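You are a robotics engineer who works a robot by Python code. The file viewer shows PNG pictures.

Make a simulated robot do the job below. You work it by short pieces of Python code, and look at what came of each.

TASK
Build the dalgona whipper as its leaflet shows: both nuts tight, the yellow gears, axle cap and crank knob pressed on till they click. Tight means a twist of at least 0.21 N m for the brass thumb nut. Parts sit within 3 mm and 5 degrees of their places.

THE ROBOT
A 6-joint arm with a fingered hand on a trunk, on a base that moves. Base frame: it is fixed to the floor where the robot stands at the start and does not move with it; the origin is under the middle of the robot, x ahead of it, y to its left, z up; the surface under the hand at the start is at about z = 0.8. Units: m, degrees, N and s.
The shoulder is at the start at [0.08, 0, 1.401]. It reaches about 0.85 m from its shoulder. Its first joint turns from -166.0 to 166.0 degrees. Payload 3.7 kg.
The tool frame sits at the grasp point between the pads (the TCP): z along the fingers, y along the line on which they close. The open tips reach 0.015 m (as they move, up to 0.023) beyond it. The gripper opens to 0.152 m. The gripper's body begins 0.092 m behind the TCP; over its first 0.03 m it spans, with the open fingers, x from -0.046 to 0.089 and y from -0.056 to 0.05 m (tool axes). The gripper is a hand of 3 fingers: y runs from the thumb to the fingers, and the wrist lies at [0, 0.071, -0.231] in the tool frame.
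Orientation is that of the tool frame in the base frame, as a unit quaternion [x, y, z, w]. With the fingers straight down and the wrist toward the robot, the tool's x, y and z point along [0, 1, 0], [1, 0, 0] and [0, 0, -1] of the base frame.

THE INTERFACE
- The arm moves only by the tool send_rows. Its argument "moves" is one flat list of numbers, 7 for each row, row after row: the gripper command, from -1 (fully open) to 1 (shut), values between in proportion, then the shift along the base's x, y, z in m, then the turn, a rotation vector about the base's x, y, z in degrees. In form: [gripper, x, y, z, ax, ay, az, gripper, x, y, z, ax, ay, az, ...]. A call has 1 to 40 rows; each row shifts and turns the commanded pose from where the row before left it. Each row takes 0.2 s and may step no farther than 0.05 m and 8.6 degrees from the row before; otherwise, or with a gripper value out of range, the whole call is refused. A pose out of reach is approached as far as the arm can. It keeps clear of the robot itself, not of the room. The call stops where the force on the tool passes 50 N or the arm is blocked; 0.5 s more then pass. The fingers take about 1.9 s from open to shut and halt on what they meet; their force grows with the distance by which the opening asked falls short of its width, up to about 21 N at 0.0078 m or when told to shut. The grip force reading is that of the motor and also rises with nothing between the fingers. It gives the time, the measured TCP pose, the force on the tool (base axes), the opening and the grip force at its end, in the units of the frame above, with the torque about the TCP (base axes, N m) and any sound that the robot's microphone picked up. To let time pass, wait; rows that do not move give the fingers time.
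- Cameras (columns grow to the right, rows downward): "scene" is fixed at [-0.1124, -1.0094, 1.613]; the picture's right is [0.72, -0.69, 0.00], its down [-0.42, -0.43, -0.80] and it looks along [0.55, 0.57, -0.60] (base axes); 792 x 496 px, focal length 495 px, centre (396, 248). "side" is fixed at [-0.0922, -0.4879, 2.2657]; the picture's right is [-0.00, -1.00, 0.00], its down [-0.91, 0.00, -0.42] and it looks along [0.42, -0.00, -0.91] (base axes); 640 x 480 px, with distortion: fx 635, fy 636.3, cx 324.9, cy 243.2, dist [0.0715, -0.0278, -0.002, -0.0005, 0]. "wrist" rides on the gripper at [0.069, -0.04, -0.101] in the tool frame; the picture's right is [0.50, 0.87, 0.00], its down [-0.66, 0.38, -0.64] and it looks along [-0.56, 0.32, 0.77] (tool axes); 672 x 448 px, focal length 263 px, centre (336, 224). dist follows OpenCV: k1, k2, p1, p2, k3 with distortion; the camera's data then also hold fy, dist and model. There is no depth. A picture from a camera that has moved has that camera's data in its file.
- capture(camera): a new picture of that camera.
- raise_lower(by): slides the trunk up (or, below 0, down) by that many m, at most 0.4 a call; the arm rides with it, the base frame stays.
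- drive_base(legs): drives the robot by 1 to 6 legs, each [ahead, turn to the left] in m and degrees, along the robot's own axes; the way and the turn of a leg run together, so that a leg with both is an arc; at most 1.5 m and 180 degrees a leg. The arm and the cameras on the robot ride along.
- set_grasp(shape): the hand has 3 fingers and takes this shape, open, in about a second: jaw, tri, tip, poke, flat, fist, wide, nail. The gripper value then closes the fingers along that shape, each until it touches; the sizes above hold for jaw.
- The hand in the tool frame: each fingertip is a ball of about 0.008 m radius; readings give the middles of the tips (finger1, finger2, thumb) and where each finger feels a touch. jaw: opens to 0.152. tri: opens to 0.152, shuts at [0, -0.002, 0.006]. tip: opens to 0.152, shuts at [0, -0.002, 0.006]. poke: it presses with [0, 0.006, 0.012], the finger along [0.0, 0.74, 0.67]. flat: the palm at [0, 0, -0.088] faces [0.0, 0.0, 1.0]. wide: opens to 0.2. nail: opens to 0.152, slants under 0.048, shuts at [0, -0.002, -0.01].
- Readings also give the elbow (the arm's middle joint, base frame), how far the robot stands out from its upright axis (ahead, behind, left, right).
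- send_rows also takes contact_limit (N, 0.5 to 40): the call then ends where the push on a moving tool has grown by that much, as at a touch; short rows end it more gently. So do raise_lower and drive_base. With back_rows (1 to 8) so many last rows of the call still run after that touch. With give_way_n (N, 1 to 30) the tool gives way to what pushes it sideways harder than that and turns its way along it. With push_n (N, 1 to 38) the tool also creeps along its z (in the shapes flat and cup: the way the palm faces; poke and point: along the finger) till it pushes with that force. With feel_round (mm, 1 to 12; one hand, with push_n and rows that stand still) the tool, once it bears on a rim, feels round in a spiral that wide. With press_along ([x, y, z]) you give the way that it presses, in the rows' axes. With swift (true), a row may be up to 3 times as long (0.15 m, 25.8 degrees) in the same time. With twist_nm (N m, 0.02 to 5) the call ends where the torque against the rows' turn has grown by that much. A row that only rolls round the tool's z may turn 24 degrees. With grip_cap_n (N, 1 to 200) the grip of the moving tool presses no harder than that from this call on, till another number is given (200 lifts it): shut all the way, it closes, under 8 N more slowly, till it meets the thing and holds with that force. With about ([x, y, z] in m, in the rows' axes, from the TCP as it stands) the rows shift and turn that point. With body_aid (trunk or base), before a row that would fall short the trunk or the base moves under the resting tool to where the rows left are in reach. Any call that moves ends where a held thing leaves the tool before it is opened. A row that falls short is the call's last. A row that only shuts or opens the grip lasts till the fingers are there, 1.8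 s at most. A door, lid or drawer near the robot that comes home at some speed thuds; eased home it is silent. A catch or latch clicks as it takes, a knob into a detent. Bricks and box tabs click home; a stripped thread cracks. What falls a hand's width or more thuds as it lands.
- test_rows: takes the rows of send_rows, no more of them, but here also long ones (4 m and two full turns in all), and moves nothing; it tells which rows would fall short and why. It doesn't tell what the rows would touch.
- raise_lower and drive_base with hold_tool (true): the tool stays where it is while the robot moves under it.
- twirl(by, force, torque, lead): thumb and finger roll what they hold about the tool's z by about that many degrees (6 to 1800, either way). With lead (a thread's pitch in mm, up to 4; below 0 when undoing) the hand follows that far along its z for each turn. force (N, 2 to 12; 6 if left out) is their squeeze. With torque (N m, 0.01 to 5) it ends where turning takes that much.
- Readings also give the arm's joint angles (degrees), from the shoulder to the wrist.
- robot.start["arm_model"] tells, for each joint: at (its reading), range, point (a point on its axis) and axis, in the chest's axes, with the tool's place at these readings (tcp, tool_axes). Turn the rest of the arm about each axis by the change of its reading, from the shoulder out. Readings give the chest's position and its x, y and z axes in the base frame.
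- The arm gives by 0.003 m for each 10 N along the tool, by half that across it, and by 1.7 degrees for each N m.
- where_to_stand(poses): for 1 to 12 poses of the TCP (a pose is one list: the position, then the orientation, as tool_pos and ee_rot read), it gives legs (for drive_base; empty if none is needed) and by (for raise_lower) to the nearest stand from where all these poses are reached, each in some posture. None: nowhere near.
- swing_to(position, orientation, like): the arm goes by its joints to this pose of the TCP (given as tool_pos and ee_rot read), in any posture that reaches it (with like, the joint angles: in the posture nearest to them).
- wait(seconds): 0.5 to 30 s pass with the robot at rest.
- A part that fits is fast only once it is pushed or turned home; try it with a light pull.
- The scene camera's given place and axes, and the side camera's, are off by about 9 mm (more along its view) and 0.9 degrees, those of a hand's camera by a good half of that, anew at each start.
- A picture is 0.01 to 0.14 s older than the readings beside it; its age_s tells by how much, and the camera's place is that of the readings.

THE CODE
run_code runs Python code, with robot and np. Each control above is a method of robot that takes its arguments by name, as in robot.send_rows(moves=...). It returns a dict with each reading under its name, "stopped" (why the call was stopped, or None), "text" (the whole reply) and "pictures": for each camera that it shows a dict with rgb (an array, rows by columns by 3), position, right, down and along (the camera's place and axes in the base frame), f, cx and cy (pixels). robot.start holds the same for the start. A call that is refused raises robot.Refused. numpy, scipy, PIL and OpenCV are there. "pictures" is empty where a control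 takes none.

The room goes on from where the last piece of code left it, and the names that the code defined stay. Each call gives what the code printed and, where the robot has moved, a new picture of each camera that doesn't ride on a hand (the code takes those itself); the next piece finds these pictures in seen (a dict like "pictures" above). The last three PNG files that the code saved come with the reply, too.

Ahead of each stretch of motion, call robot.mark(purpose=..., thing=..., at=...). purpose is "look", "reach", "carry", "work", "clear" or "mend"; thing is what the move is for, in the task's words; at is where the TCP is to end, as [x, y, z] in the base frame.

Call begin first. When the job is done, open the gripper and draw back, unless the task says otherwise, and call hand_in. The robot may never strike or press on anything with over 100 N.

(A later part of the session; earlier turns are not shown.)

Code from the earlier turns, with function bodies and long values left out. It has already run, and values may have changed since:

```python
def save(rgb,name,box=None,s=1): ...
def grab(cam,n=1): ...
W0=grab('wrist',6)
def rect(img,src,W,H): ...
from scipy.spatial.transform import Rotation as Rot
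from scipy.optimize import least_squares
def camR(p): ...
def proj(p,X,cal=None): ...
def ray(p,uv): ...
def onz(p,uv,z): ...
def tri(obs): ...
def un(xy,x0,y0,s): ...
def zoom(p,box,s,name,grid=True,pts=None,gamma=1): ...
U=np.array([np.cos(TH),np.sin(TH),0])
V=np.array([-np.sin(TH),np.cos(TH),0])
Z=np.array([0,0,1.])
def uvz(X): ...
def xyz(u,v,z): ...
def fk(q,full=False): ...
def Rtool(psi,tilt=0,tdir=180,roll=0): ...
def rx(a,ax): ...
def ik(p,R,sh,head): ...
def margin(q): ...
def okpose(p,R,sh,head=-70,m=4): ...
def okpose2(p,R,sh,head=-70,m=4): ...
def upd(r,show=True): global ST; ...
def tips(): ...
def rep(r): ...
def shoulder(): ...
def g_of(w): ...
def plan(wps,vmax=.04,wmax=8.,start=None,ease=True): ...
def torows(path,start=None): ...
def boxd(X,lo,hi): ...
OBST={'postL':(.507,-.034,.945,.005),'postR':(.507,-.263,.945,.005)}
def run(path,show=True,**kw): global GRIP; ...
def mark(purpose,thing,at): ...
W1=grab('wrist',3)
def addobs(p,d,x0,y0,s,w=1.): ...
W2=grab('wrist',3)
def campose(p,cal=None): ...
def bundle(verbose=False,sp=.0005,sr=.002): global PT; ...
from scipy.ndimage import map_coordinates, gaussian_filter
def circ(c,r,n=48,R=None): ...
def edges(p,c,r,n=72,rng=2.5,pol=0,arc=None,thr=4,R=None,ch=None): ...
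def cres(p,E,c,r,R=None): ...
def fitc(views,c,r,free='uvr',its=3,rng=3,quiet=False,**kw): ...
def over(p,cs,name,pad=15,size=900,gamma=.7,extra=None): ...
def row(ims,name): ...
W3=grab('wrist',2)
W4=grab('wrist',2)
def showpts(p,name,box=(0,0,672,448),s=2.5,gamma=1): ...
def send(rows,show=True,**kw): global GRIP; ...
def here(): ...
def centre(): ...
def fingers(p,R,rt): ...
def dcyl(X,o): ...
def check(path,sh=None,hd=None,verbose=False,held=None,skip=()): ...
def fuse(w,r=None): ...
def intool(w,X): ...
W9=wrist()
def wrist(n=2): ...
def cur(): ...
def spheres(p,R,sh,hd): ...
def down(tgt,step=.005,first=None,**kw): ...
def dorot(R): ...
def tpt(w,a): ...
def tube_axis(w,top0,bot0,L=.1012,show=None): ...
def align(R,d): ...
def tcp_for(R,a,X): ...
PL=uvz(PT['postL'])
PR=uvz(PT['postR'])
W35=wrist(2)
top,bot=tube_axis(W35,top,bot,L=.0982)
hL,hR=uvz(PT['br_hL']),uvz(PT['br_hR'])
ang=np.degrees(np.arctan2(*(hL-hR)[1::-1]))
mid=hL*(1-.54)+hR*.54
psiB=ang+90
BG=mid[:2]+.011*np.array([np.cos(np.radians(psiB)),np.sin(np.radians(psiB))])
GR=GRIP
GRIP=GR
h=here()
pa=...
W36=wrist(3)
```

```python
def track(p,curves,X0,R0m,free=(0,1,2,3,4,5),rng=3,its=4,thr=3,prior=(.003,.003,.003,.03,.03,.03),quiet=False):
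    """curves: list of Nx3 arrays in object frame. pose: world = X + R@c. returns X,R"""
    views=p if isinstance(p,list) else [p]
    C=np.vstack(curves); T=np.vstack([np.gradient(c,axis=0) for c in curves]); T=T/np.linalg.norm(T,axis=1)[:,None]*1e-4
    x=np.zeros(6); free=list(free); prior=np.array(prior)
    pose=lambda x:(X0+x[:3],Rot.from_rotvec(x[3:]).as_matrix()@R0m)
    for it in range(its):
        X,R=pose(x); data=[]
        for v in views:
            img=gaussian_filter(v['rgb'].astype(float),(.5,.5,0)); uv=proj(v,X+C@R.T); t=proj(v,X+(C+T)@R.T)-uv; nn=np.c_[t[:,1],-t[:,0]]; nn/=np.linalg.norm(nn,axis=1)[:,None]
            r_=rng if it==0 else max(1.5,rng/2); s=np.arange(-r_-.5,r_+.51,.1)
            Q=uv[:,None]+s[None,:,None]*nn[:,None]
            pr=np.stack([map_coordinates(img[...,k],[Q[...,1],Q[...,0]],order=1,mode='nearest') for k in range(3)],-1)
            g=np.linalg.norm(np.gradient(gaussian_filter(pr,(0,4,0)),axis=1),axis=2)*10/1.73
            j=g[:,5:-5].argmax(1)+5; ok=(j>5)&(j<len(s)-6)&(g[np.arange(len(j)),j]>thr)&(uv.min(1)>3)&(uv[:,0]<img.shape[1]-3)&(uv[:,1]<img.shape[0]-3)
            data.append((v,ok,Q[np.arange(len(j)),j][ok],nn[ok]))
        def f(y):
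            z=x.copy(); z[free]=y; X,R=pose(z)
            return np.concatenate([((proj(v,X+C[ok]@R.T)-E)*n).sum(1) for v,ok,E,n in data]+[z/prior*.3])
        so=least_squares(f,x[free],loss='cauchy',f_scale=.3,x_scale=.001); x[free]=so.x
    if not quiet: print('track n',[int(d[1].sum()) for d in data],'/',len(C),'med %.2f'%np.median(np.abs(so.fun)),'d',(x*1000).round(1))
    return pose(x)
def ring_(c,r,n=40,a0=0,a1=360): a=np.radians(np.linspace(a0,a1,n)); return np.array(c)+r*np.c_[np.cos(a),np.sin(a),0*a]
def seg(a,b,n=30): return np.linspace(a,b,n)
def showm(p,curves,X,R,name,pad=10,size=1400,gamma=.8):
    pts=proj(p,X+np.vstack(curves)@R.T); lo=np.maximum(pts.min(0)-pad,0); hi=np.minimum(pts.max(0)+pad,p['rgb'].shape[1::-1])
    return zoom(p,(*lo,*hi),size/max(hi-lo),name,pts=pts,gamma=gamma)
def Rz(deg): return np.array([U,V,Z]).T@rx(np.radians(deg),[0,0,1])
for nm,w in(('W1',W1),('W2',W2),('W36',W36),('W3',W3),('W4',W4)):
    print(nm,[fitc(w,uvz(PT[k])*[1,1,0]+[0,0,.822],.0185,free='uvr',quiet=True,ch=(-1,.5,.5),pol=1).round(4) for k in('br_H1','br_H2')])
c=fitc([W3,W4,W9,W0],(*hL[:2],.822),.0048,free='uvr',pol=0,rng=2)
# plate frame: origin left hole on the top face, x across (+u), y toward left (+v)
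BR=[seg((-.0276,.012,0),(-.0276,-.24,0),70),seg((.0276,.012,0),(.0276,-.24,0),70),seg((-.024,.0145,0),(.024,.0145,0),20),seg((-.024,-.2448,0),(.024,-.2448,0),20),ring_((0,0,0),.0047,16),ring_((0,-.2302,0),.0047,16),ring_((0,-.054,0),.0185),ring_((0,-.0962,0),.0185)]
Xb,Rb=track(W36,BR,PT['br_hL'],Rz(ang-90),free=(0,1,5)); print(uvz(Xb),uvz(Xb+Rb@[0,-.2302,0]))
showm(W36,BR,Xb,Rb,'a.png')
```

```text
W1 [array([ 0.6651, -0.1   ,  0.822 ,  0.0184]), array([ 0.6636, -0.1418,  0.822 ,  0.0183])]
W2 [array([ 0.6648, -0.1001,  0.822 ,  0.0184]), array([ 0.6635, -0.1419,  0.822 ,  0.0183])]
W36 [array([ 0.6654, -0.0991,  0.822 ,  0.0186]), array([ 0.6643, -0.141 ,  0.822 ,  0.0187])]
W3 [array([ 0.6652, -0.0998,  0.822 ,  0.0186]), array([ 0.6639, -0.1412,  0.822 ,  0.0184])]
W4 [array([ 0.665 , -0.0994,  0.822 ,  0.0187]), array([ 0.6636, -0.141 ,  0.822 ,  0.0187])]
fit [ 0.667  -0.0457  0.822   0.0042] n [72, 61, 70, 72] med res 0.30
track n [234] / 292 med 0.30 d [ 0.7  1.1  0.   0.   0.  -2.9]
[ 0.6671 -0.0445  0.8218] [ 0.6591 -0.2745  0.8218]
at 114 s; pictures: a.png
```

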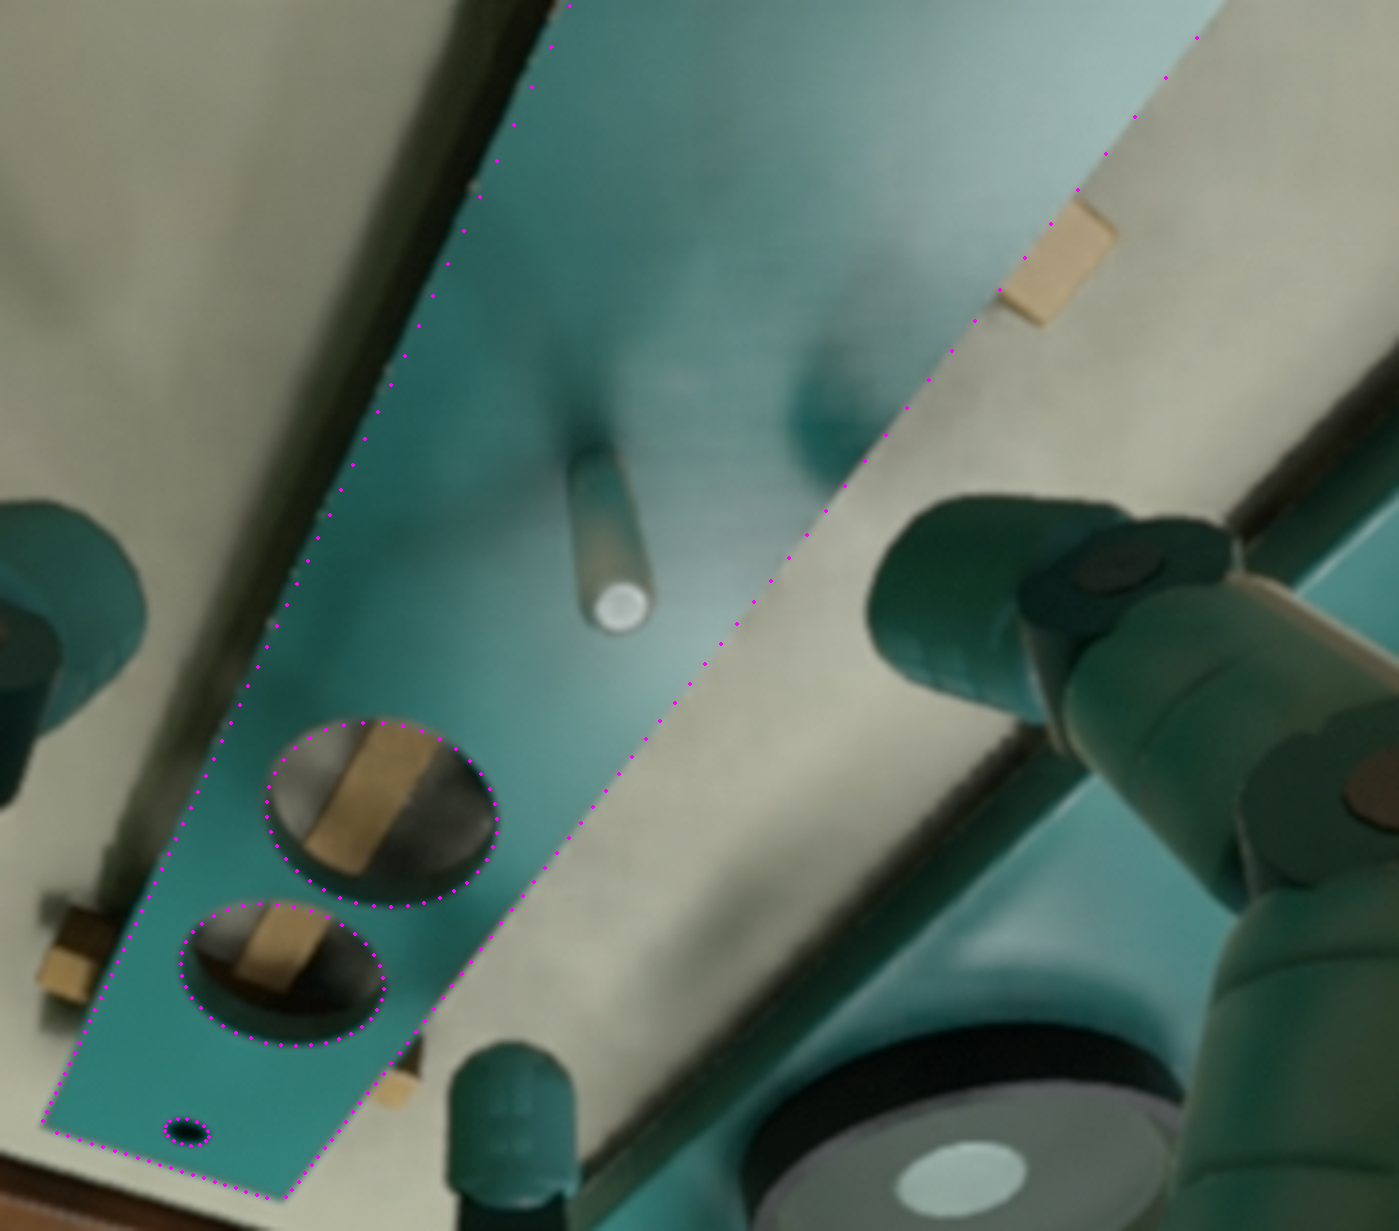

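```python
BR=[seg((-.028,.012,0),(-.028,-.24,0),70),seg((.028,.012,0),(.028,-.24,0),70),seg((-.024,.0148,0),(.024,.0148,0),20),seg((-.024,-.245,0),(.024,-.245,0),20),ring_((0,0,0),.0044,16),ring_((0,-.230,0),.0044,16),ring_((0,-.054,0),.0187),ring_((0,-.096,0),.0187)]
Xb,Rb=track(W36,BR,Xb,Rb,free=(0,1,2,5)); print(uvz(Xb),uvz(Xb+Rb@[0,-.23,0]))
g=uvz(Xb+Rb@[-.011,-.125,0])
r=down((g[0],g[1],.8238),step=.006,contact_limit=3)
if not r['stopped']:
    send([(1,(0,0,0))],grip_cap_n=200)
    W37=wrist(3)
    Xb,Rb=track(W37,BR,Xb,Rb,free=(0,1,2,5),rng=5); print(uvz(Xb),uvz(Xb+Rb@[0,-.23,0]),here())
    showm(W37,BR,Xb,Rb,'a.png')
```

```text
track n [239] / 292 med 0.20 d [-0.1 -1.   0.7  0.   0.   2.2]
[ 0.6674 -0.0455  0.8224] [ 0.6599 -0.2753  0.8224]
t 115.5 stop None | uvz [ 0.6482 -0.169   0.824 ] psi 178.5 zaxis [ 0.003  0.005 -1.   ] F [0.3 1.3 0.9] T [ 0.016 -0.015  0.03 ] w 0.094 gf 0.2 q [-65.4, 15.3, 0.0, 59.8, -17.9, -37.5, -152.4] ch 1.477
    fingertips: [[0.0479, 0.0278, 0.0067], [-0.0476, 0.029, 0.0065], [0.0001, -0.0561, 0.0053]]
    joints allow a turn about the tool's z of: [70.0, -10.0]
t 116.8 stop None | uvz [ 0.6483 -0.1701  0.8241] psi 178.3 zaxis [ 0.003  0.005 -1.   ] F [-1.2  0.9  1.4] T [ 0.023 -0.034 -0.03 ] w 0.076 gf 0.1 q [-65.4, 15.3, 0.0, 59.7, -18.0, -37.4, -152.3] ch 1.477
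    mean force: [-0.15, 0.01, 0.06]
    fingertips: [[0.0365, 0.0212, 0.0081], [-0.0389, 0.0234, 0.0054], [-0.0002, -0.0493, 0.0058]]
    touch: [[0.0364, 0.0141, 0.0072], -, [0.0002, -0.0417, 0.0057]]
    joints allow a turn about the tool's z of: [70.0, -10.0]
track n [236] / 292 med 0.21 d [-0.4  0.3 -0.3  0.   0.   1.7]
[ 0.667  -0.0453  0.8221] [ 0.6598 -0.2752  0.8221] [ 0.6491 -0.1699  0.8237]
at 117 s; pictures: scene, side, a.png
```

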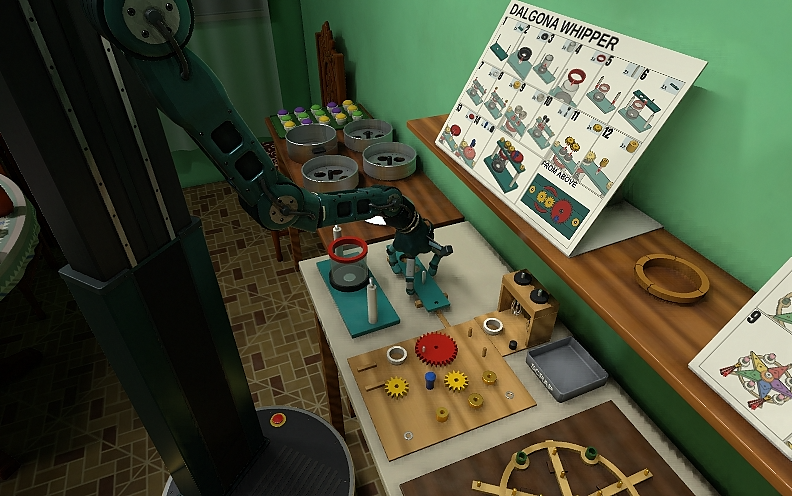

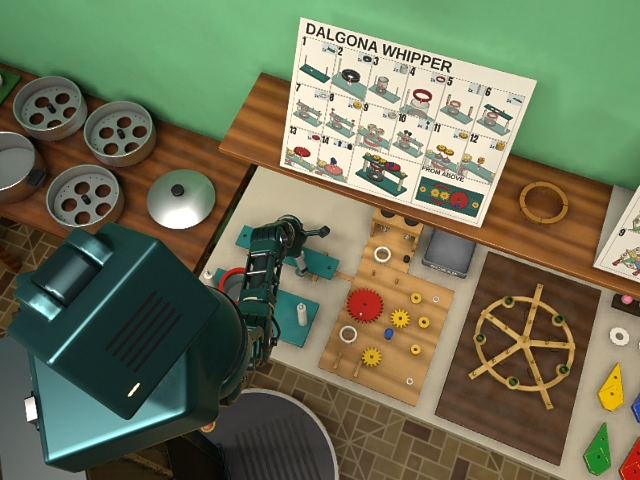

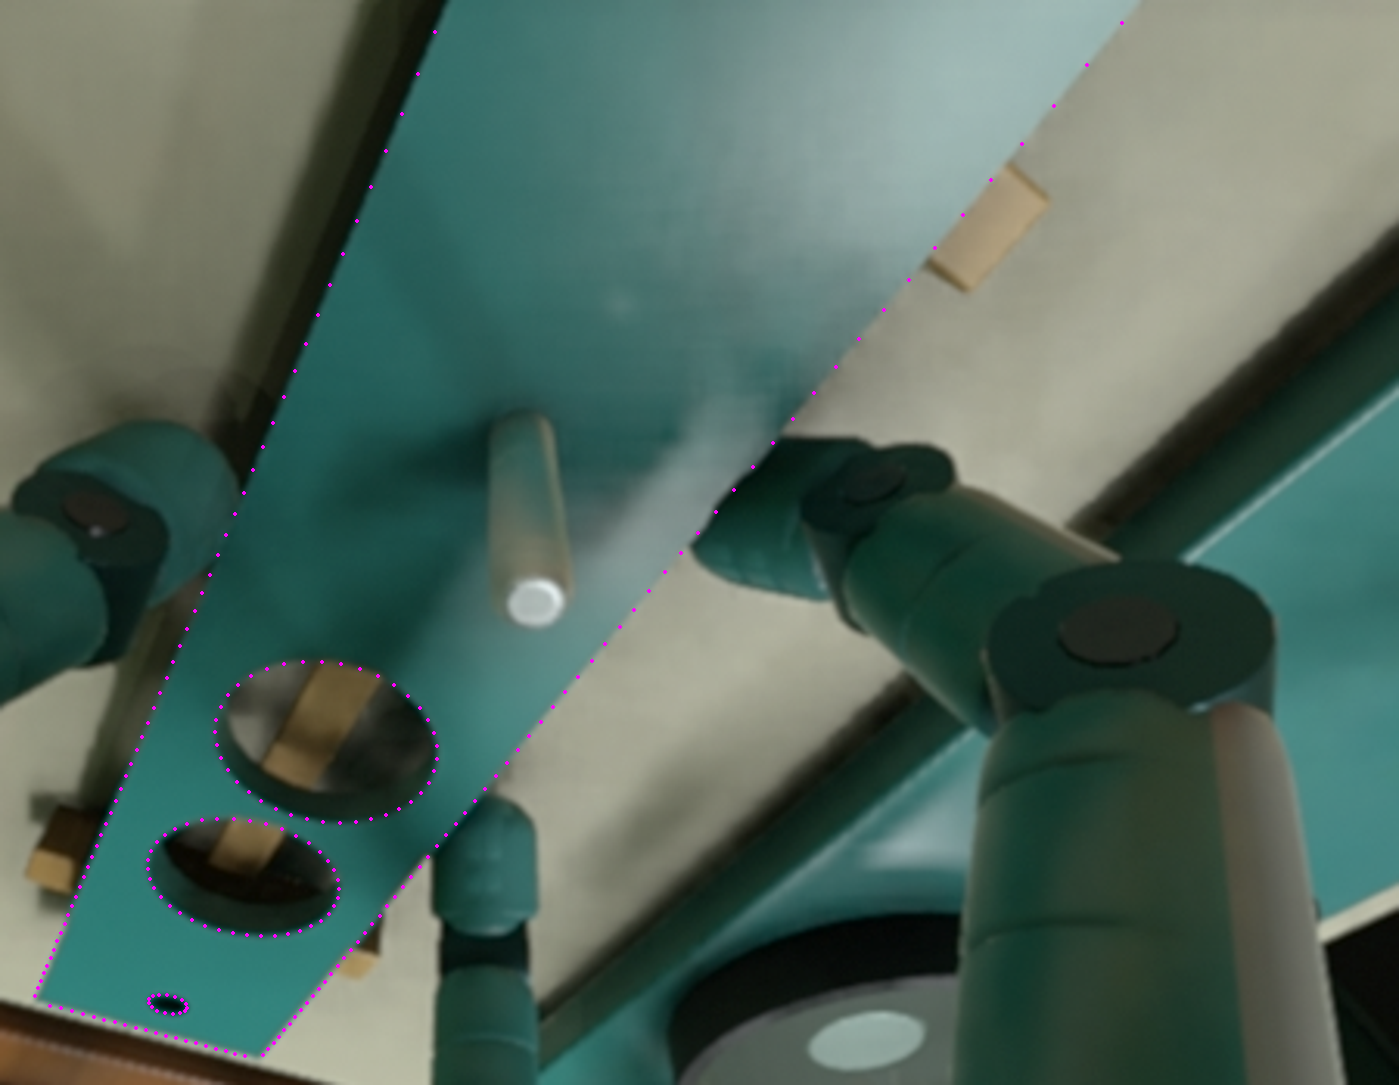

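```python
send([(1,(0,0,0))]*4)
W37=wrist(3)
Xb,Rb=track(W37,BR,Xb,Rb,free=(0,1,2,5),rng=6); print(uvz(Xb),uvz(Xb+Rb@[0,-.23,0]),here())
```

```text
t 117.8 stop None | uvz [ 0.6491 -0.1699  0.8238] psi 178.3 zaxis [ 0.005  0.004 -1.   ] F [-0.7 -0.3 -0.3] T [ 0.019 -0.078  0.01 ] w 0.0691 gf 20.8 q [-65.4, 15.3, 0.0, 59.7, -17.9, -37.3, -152.3] ch 1.477
    mean force: [-0.39, 0.04, 0.07]
    fingertips: [[0.0266, 0.0145, 0.0043], [-0.0267, 0.0151, 0.0037], [-0.0002, -0.0512, 0.0067]]
    touch: [[0.0258, 0.0092, 0.0047], [-0.0271, 0.0096, 0.004], [-0.0002, -0.0454, 0.0065]]
    joints allow a turn about the tool's z of: [70.0, -10.0]
track n [229] / 292 med 0.31 d [ 3.7 -1.6  1.2  0.   0.   9.3]
[ 0.671  -0.0455  0.8233] [ 0.666  -0.2754  0.8233] [ 0.6497 -0.1697  0.8235]
at 118 s; pictures: scene, side
```

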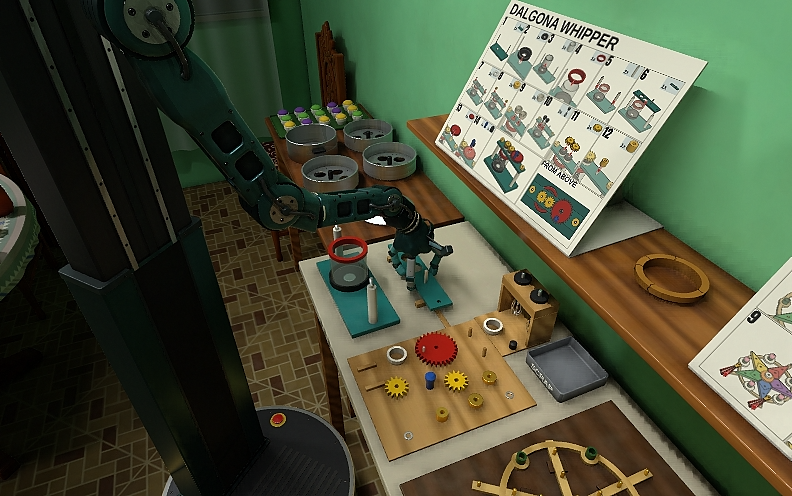

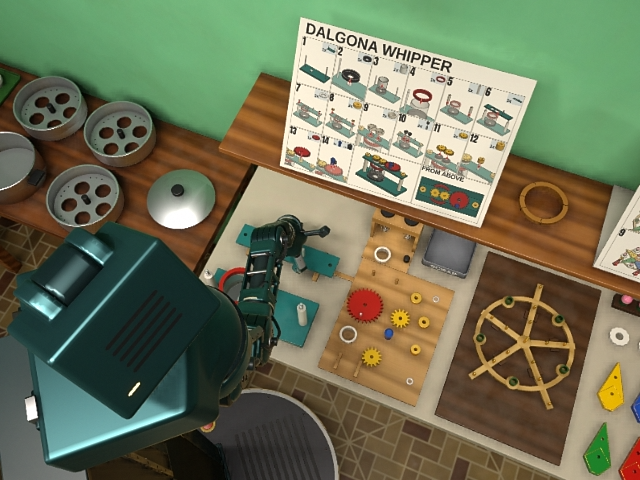

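```python
def rel(w,X,R): p,Q=w['tool']; return Q.T@(X-p),Q.T@R
def absl(w,x,r): p,Q=w['tool']; return p+Q@x,Q@r
Xb,Rb=track(W37,BR,Xb,Rb,rng=3); bx,br=rel(W37,Xb,Rb); print(bx,uvz(Rb[:,2]))
mark('carry','bridge plate',(.492,-.16,.928))
h=here()
pa=plan([((h[0],h[1],.845),None),((h[0]-.006,h[1],.875),None)],vmax=.02)
run(pa)
W38=wrist(3)
Xb,Rb=track(W38,BR,*absl(W38,bx,br),rng=4); bx,br=rel(W38,Xb,Rb); print(bx,uvz(Rb[:,2]),uvz(Xb),uvz(Xb+Rb@[0,-.23,0]))
S=grab('scene',3)
row([showm(W38,BR,Xb,Rb,None,size=900),showm(S,BR,Xb,Rb,None,size=900)],'a.png')
```

```text
track n [227] / 292 med 0.21 d [ 0.3  0.3 -0.5 11.2 27.4  0. ]
[-0.1252 -0.0177  0.0013] [ 0.0296 -0.0009  0.9996]
t 119.1 stop None | uvz [ 0.6437 -0.1697  0.8756] psi 178.5 zaxis [ 0.001  0.002 -1.   ] F [-1.1 -0.4 -3.2] T [ 0.011  0.057 -0.02 ] w 0.0691 gf 21.6 q [-65.6, 11.3, 0.0, 77.3, -14.2, -50.6, -157.4] ch 1.477
    fingertips: [[0.0244, 0.0143, 0.0042], [-0.0261, 0.0153, 0.0024], [0.0, -0.0523, 0.0057]]
    touch: [[0.0249, 0.0088, 0.0039], [-0.0263, 0.0093, 0.0041], [0.0001, -0.0479, 0.0065]]
    joints allow a turn about the tool's z of: [120.0, -10.0]
track n [229] / 292 med 0.30 d [ 0.3  0.1 -1.1 -3.6  3.7  0.8]
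[-0.1254 -0.0179  0.0024] [0.0357 0.0049 0.9994] [ 0.665  -0.0454  0.8734] [ 0.6607 -0.2753  0.8747]
at 119 s; pictures: scene, side, a.png
```

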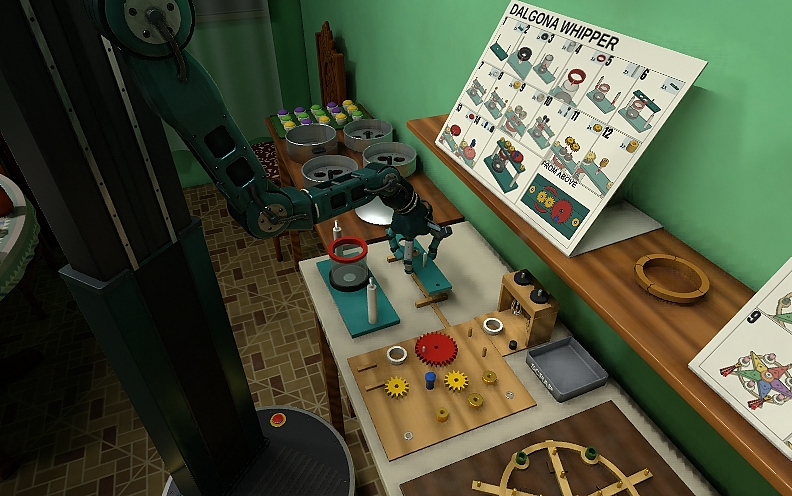

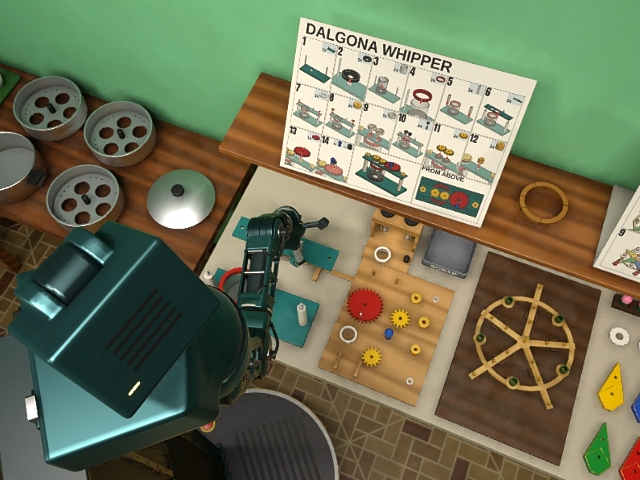

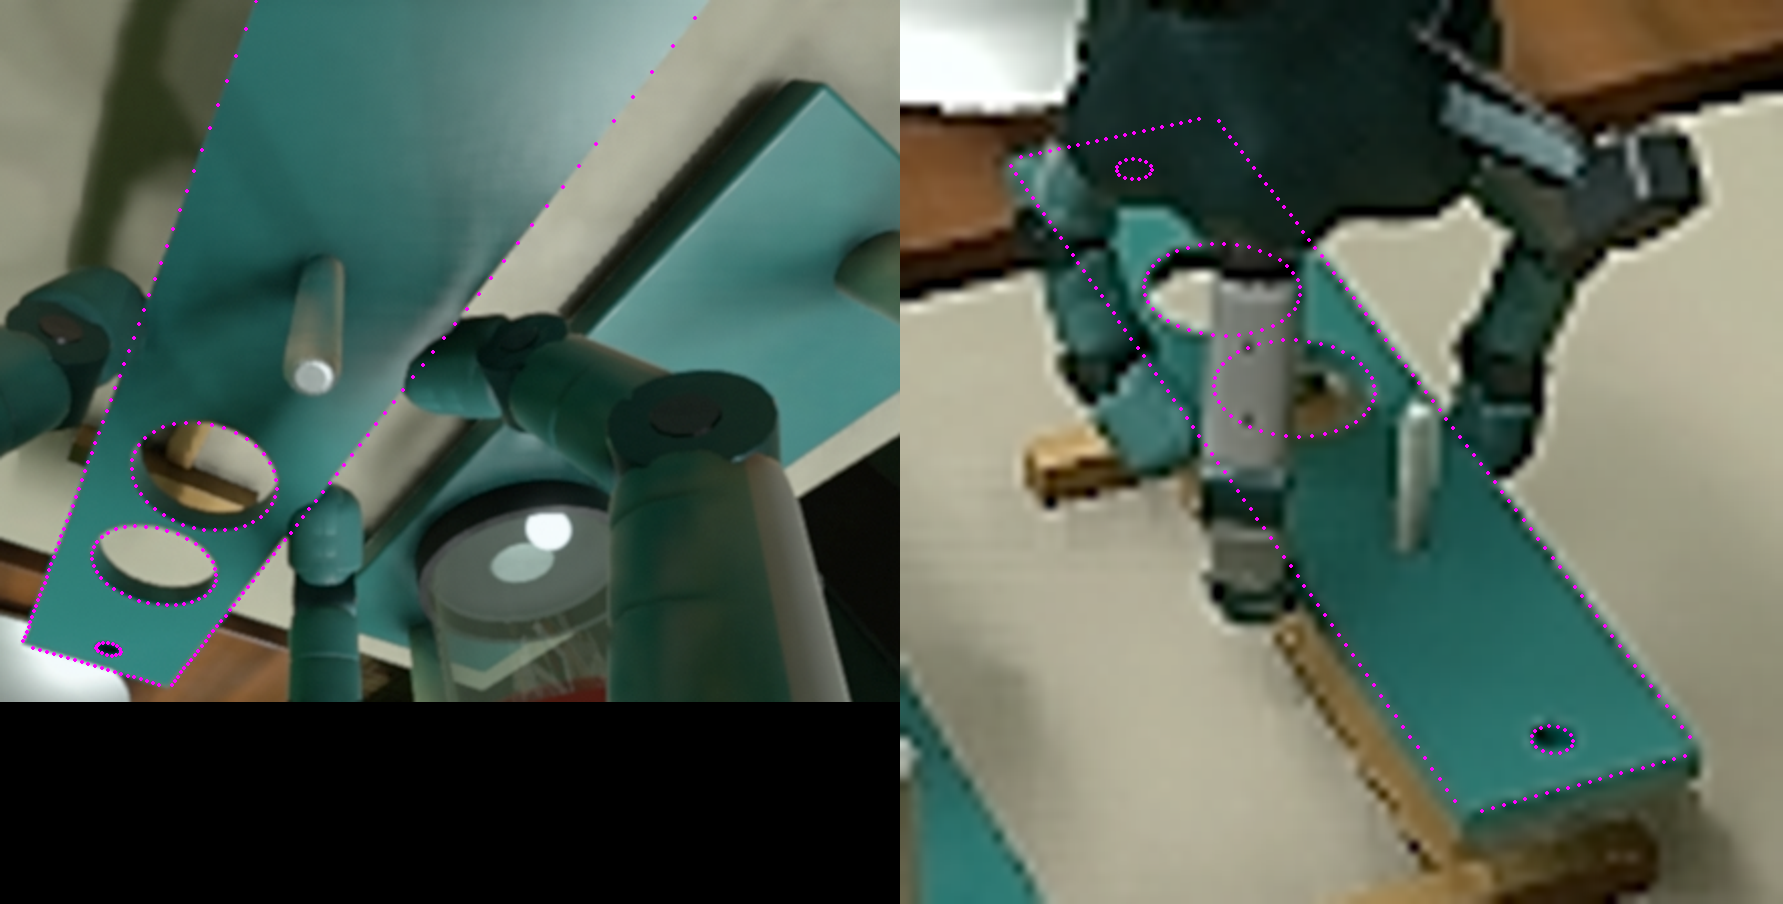

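```python
PL=uvz(PT['postL']); PR=uvz(PT['postR'])
def plate_goal(ztop):
    a=np.degrees(np.arctan2(*(PL-PR)[1::-1])); Rg=Rz(a-90); m=(PL+PR)/2
    Xg=xyz(m[0],m[1],ztop)+Rg@[0,.115,0]; Rt=Rg@br.T; return uvz(Xg-Rt@bx),Rt
del OBST['bridge'],OBST['axle']
t,Rt=plate_goal(.958)
held=[(bx+br@np.array([x,y,-.01]),0) for x in(-.028,0,.028) for y in np.linspace(.015,-.245,27)]
pa=plan([((.615,-.168,.94),None),((.555,-.163,.975),Rt),(t+[.004,0,.016],None),(t+[0,0,.01],None)],vmax=.035)
pa+=plan([(t,None)],start=pa[-1][:2],vmax=.006)
check(pa,held=held); run(pa)
W39=wrist(3); S=grab('scene',3)
Xb,Rb=track(W39,BR,*absl(W39,bx,br),rng=4); Xb,Rb=track(W39,BR,Xb,Rb,rng=2); bx,br=rel(W39,Xb,Rb); print(bx,uvz(Rb[:,2]),uvz(Xb+Rb@[0,0,-.01]),uvz(Xb+Rb@[0,-.23,-.01]),PL,PR)
row([showm(W39,BR,Xb,Rb,None,size=900),showm(S,BR,Xb,Rb,None,size=1000,pad=25)],'a.png')
```

```text
rows 11 min shelf,table,obst,margin [ 0.056  0.128  0.006 12.125] {'postL': 0.006, 'postR': 0.006} max dq [3. 5. 0. 9. 2. 7. 3.] end q [ -79.  -13.    0.  122.  -20.  -71. -150.]
t 121.8 stop None | uvz [ 0.4891 -0.1607  0.958 ] psi 179.1 zaxis [ 0.033  0.006 -0.999] F [ 0.8  0.8 -2.5] T [-0.033  0.03  -0.03 ] w 0.0691 gf 21.0 q [-79.3, -13.1, 0.0, 121.9, -20.4, -72.0, -149.9] ch 1.477
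    fingertips: [[0.0244, 0.0143, 0.0042], [-0.0245, 0.0147, 0.0034], [0.0, -0.0523, 0.0057]]
    touch: [[0.025, 0.0089, 0.0039], [-0.0255, 0.0089, 0.0032], [0.0003, -0.0471, 0.0059]]
    joints allow a turn about the tool's z of: [70.0, -10.0]
track n [226] / 292 med 0.20 d [ 0.2 -0.7  2.2 14.3 -0.1 -1.2]
track n [225] / 292 med 0.20 d [-0.  -0.   0.  -0.2 -0.5  0. ]
[-0.1249 -0.0185  0.0002] [ 0.0086 -0.0109  0.9999] [ 0.5101 -0.0356  0.9488] [ 0.5084 -0.2656  0.9463] [ 0.5091 -0.0348  0.9409] [ 0.5086 -0.2649  0.9409]
at 122 s; pictures: scene, side, a.png
```

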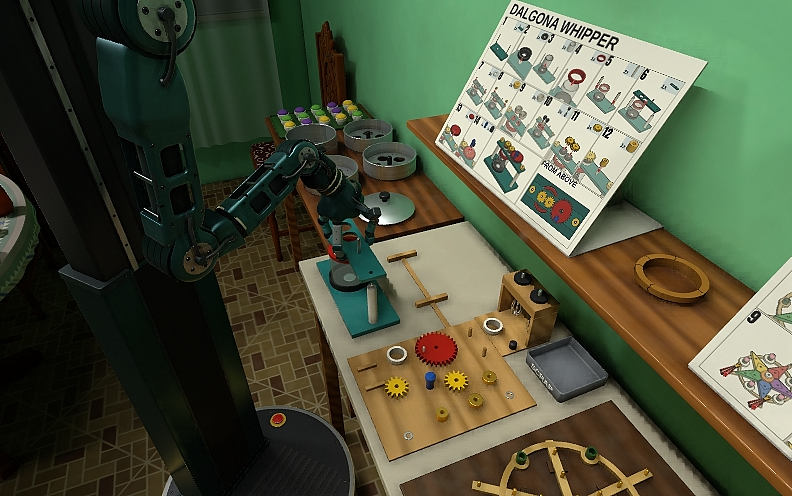

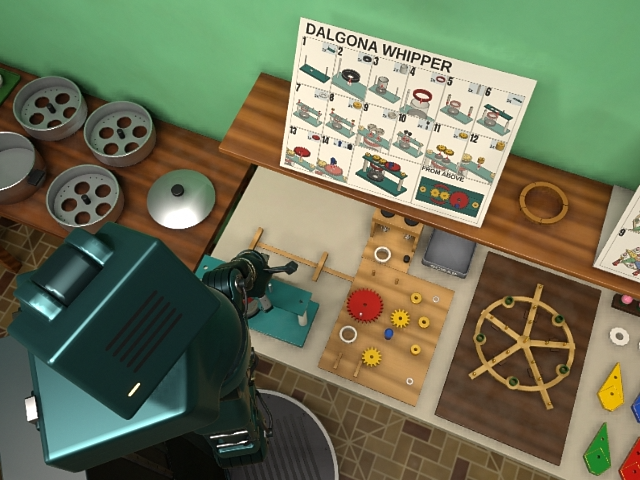

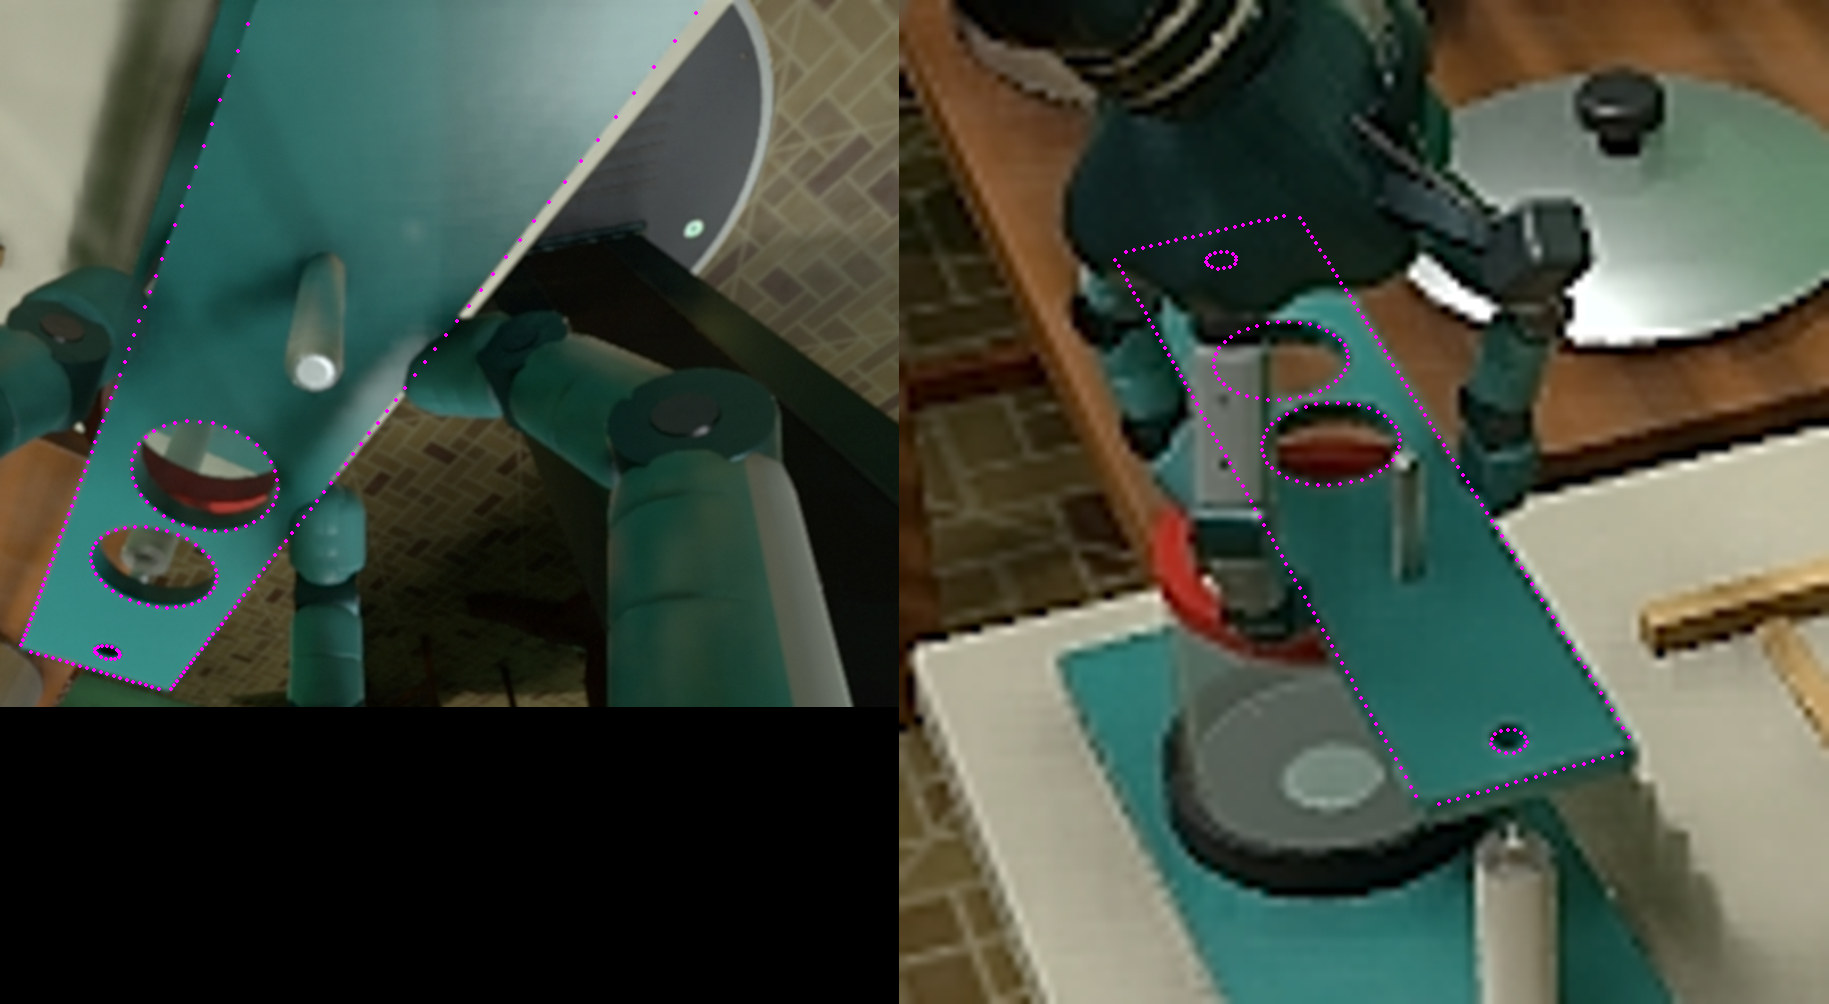

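```python
X2,R2=track(S,[BR[0][35:],BR[1][20:],BR[3],BR[5],BR[7]],Xb,Rb,free=(0,1,5),rng=2); print(uvz(X2+R2@[0,0,-.01]),uvz(X2+R2@[0,-.23,-.01]))
pts=np.vstack([circ((*PL[:2],.915),.01,24),circ((*PL[:2],.915),.004,12),circ((*PL[:2],.925),.004,12),circ((.5094,-.1089,.910),.037,120)])
pts2=np.vstack([circ((*PR[:2],.915),.01,24),circ((*PR[:2],.8165),.01,24),Xb+np.vstack(BR[3:6:2])@Rb.T])
row([zoom(W39,(215,195,300,300),10,None,pts=proj(W39,pts),gamma=.7),zoom(S,(352,262,395,328),16,None,pts=proj(S,pts2),gamma=.7)],'a.png')
```

```text
track n [159] / 161 med 0.20 d [ 1.   0.9  0.   0.   0.  -1.1]
[ 0.5108 -0.0345  0.9488] [ 0.5088 -0.2644  0.9463]
at 122 s; pictures: a.png
```

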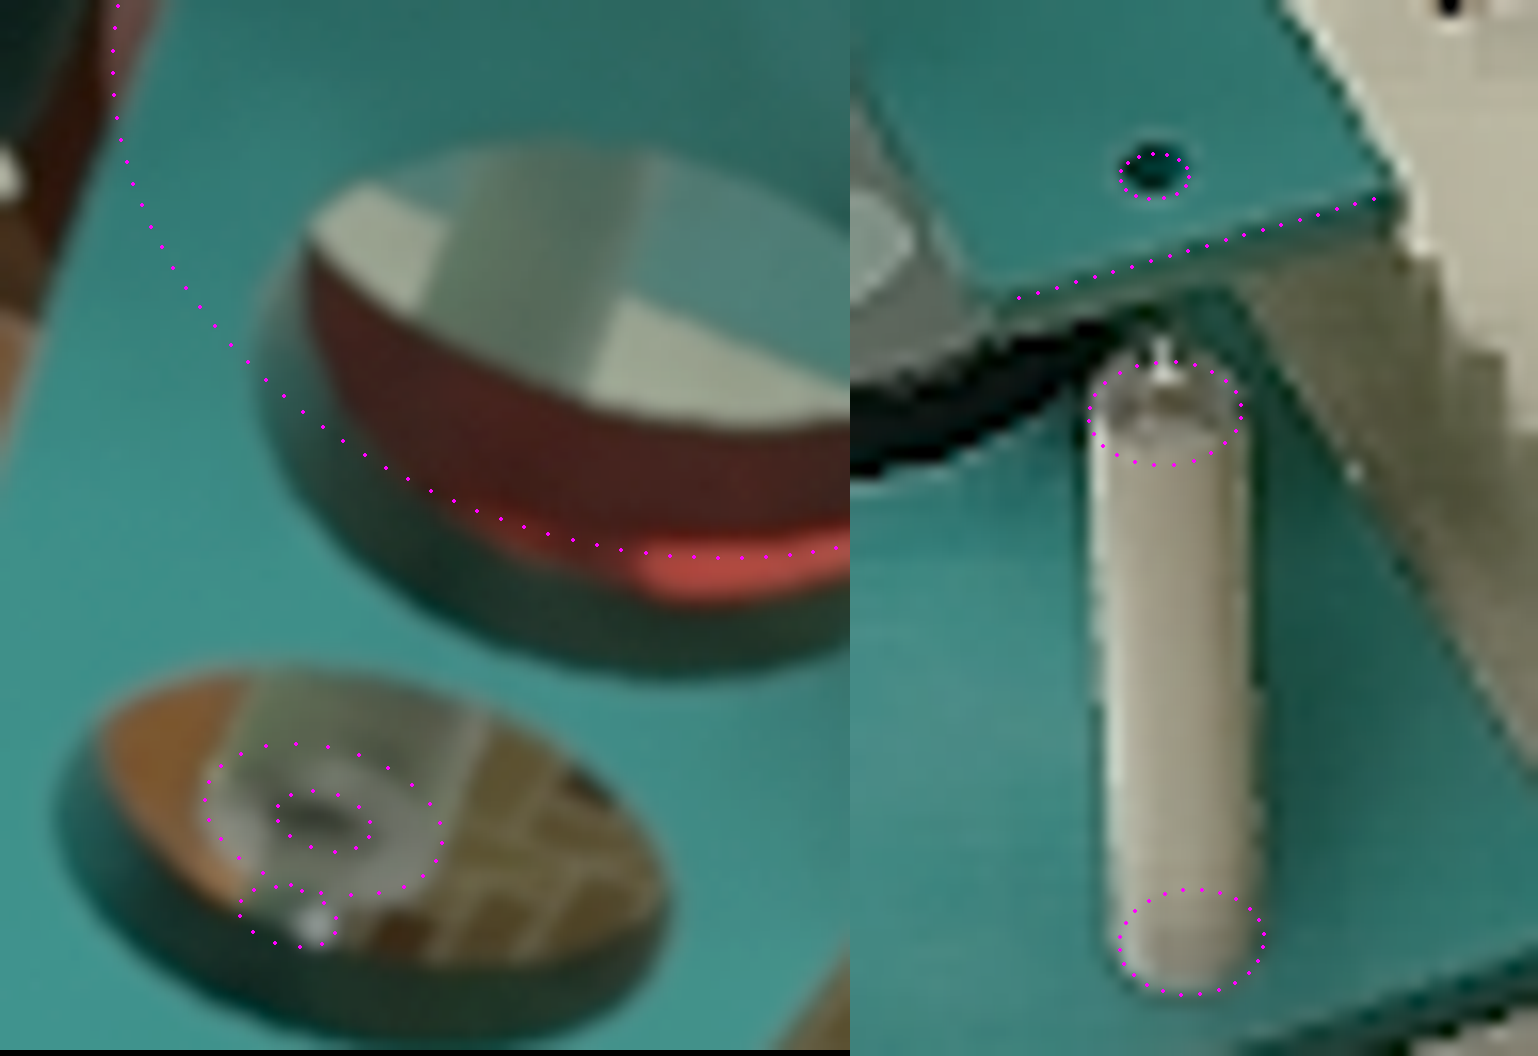

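```python
t,Rt=plate_goal(.9545); t=t+[-.0002,-.0004,0]
pa=plan([(t,Rt)],vmax=.003,wmax=.6,ease=False)
pa+=plan([(t-[0,0,.033],None)],start=pa[-1][:2],vmax=.003,ease=False)
r=run(pa,contact_limit=3)
W40=wrist(3); S=grab('scene',3)
Xb,Rb=track(W40,BR,*absl(W40,bx,br),rng=4); Xb,Rb=track(W40,BR,Xb,Rb,rng=2); bx,br=rel(W40,Xb,Rb); print(bx,uvz(Rb[:,2]),uvz(Xb+Rb@[0,0,-.01]),uvz(Xb+Rb@[0,-.23,-.01]),PL,PR)
row([showm(W40,BR[2:],Xb,Rb,None,size=900),showm(S,BR,Xb,Rb,None,size=1000,pad=15)],'a.png')
```

```text
t 125.1 stop stopped in row 14: the force on the tool changed by as much as was asked; the commanded pose now lies on the row's line, as far along as the tool got | uvz [ 0.4894 -0.1588  0.9281] psi 179.5 zaxis [ 0.043 -0.001 -0.999] F [-0.   0.3 -2.5] T [ 0.007  0.067 -0.01 ] w 0.0693 gf 21.4 q [-80.1, -14.0, 0.0, 115.9, -22.2, -65.5, -146.9] ch 1.477
    fingertips: [[0.0244, 0.0143, 0.0042], [-0.0245, 0.0147, 0.0034], [0.0, -0.0523, 0.0057]]
    touch: [[0.0251, 0.0091, 0.0039], [-0.0252, 0.009, 0.0032], [-0.0007, -0.0468, 0.006]]
    joints allow a turn about the tool's z of: [80.0, -10.0]
    stopped in row 14: the force on the tool changed by as much as was asked; the commanded pose now lies on the row's line, as far along as the tool got
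track n [225] / 292 med 0.30 d [ 0.1  0.  -0.4 -4.3 -2.  -1.6]
track n [225] / 292 med 0.29 d [-0.   0.   0.   0.  -0.2 -0. ]
[-0.125  -0.0185  0.0006] [-0.0045  0.0001  1.    ] [ 0.5093 -0.0344  0.9183] [ 0.5087 -0.2644  0.9183] [ 0.5091 -0.0348  0.9409] [ 0.5086 -0.2649  0.9409]
at 125 s; pictures: scene, side, a.png
```

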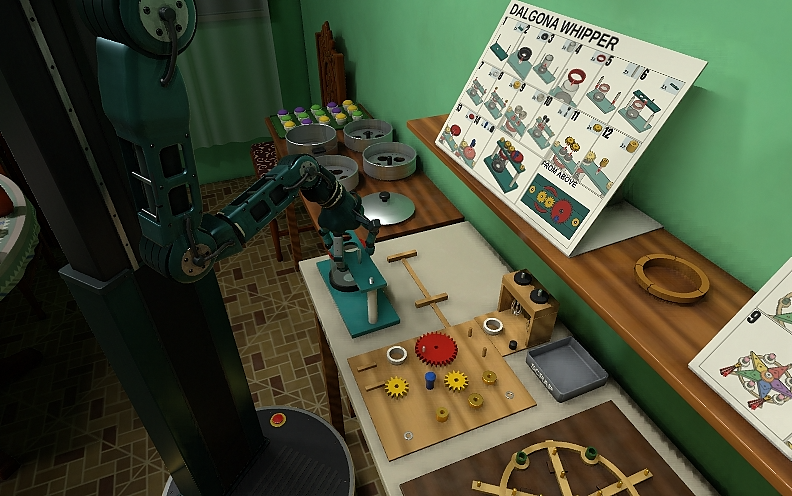

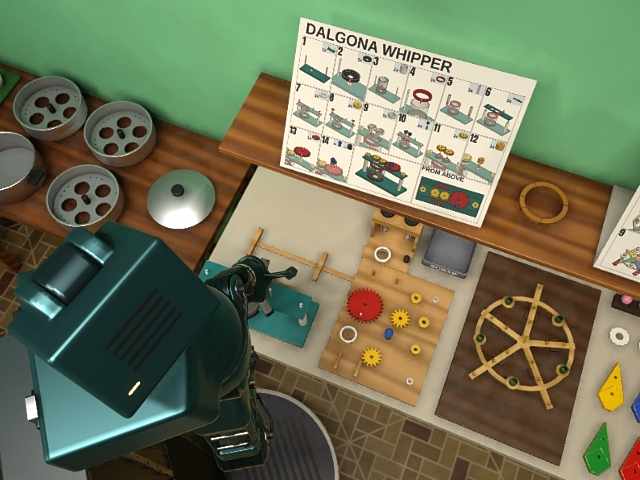

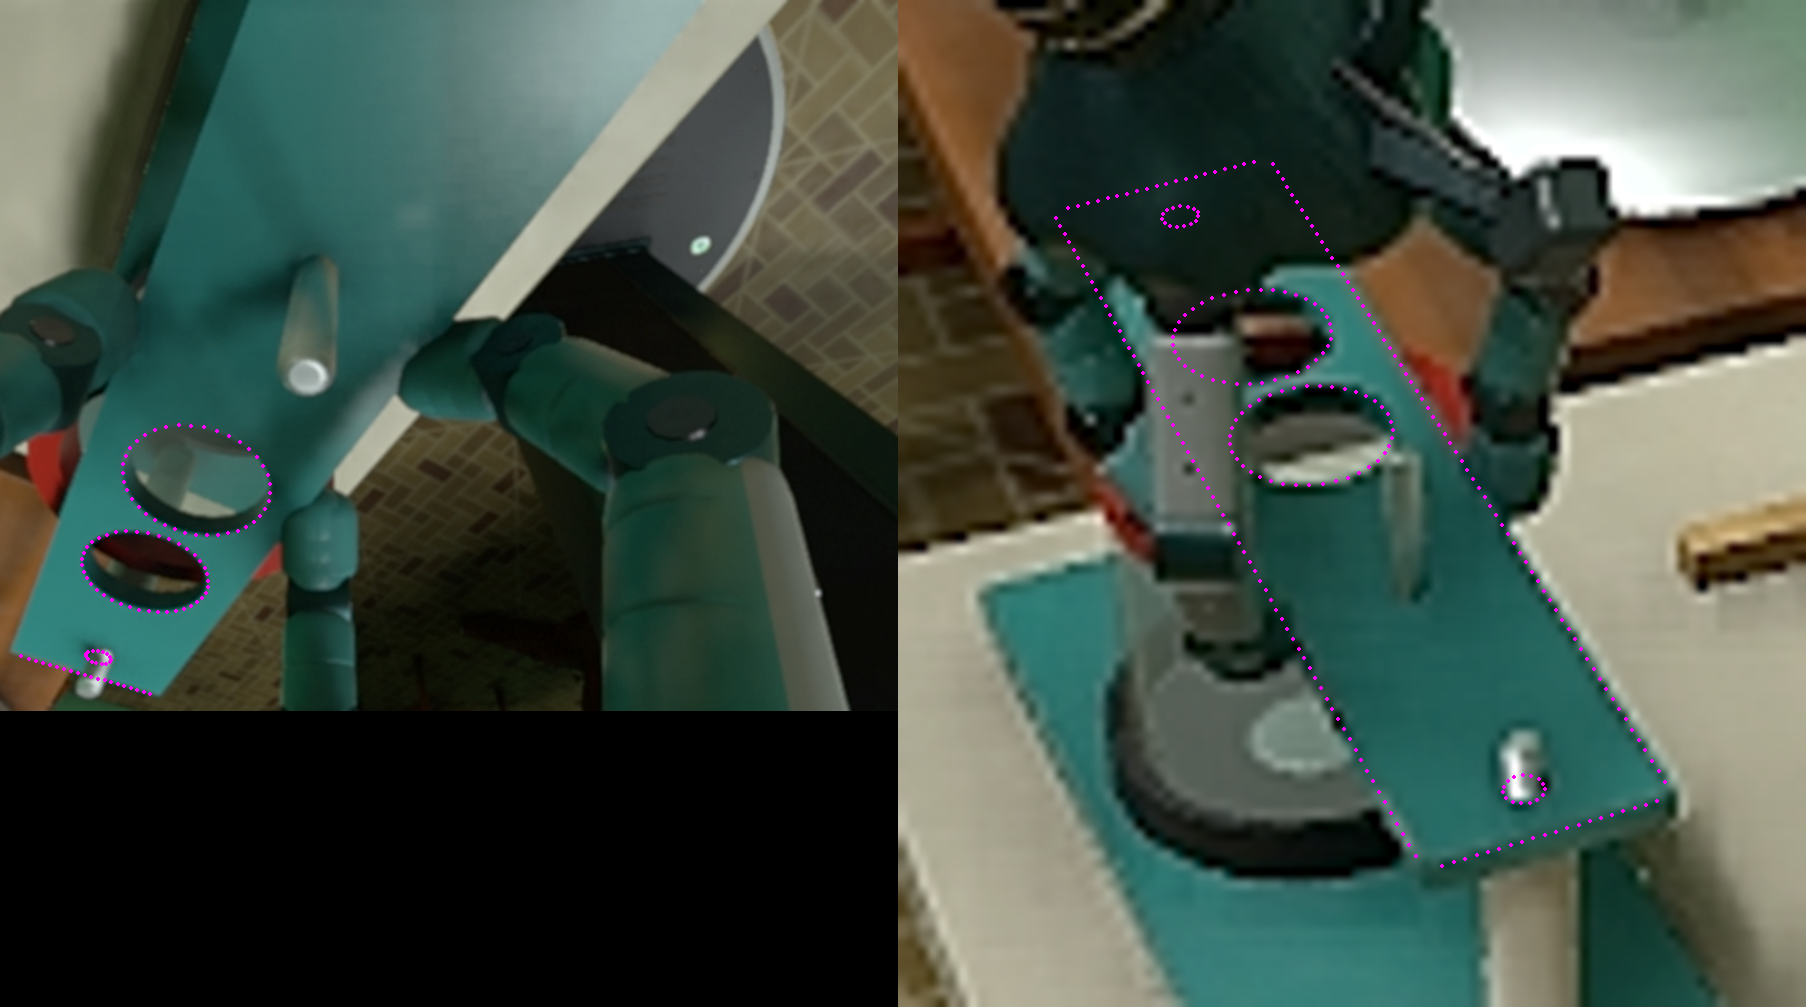

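```python
r=send([(None,(0,0,-.0015))]*6,contact_limit=5)
W40=wrist(3)
Xb,Rb=track(W40,BR,*absl(W40,bx,br),rng=4); Xb,Rb=track(W40,BR,Xb,Rb,rng=2); bx,br=rel(W40,Xb,Rb); print(bx,uvz(Rb[:,2]),uvz(Xb),uvz(Xb+Rb@[0,-.23,0]))
S=grab('scene',3); showm(S,BR,Xb,Rb,'a.png',size=1000,pad=15)
```

```text
t 126.8 stop stopped in row 6: the force on the tool changed by as much as was asked; the commanded pose now lies on the row's line, as far along as the tool got | uvz [ 0.4883 -0.1599  0.9239] psi 179.6 zaxis [ 0.044  0.001 -0.999] F [ 0.1 -0.4 -1.3] T [0.009 0.004 0.02 ] w 0.0698 gf 20.7 q [-80.0, -14.1, 0.0, 115.1, -22.3, -64.5, -146.5] ch 1.477
    fingertips: [[0.025, 0.0143, 0.0031], [-0.0245, 0.0147, 0.0034], [0.0, -0.0523, 0.0057]]
    touch: [[0.0252, 0.009, 0.0041], [-0.0248, 0.0093, 0.0036], [-0.0002, -0.047, 0.0066]]
    joints allow a turn about the tool's z of: [80.0, -10.0]
    stopped in row 6: the force on the tool changed by as much as was asked; the commanded pose now lies on the row's line, as far along as the tool got
track n [225] / 292 med 0.29 d [-0.1  0.   0.2  3.   3.9  1.4]
track n [224] / 292 med 0.29 d [-0.  -0.   0.   0.1  0.1  0. ]
[-0.1249 -0.0184  0.0004] [-0.0008 -0.0034  1.    ] [ 0.5085 -0.0346  0.9248] [ 0.5084 -0.2646  0.924 ]
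at 127 s; pictures: scene, side, a.png
```

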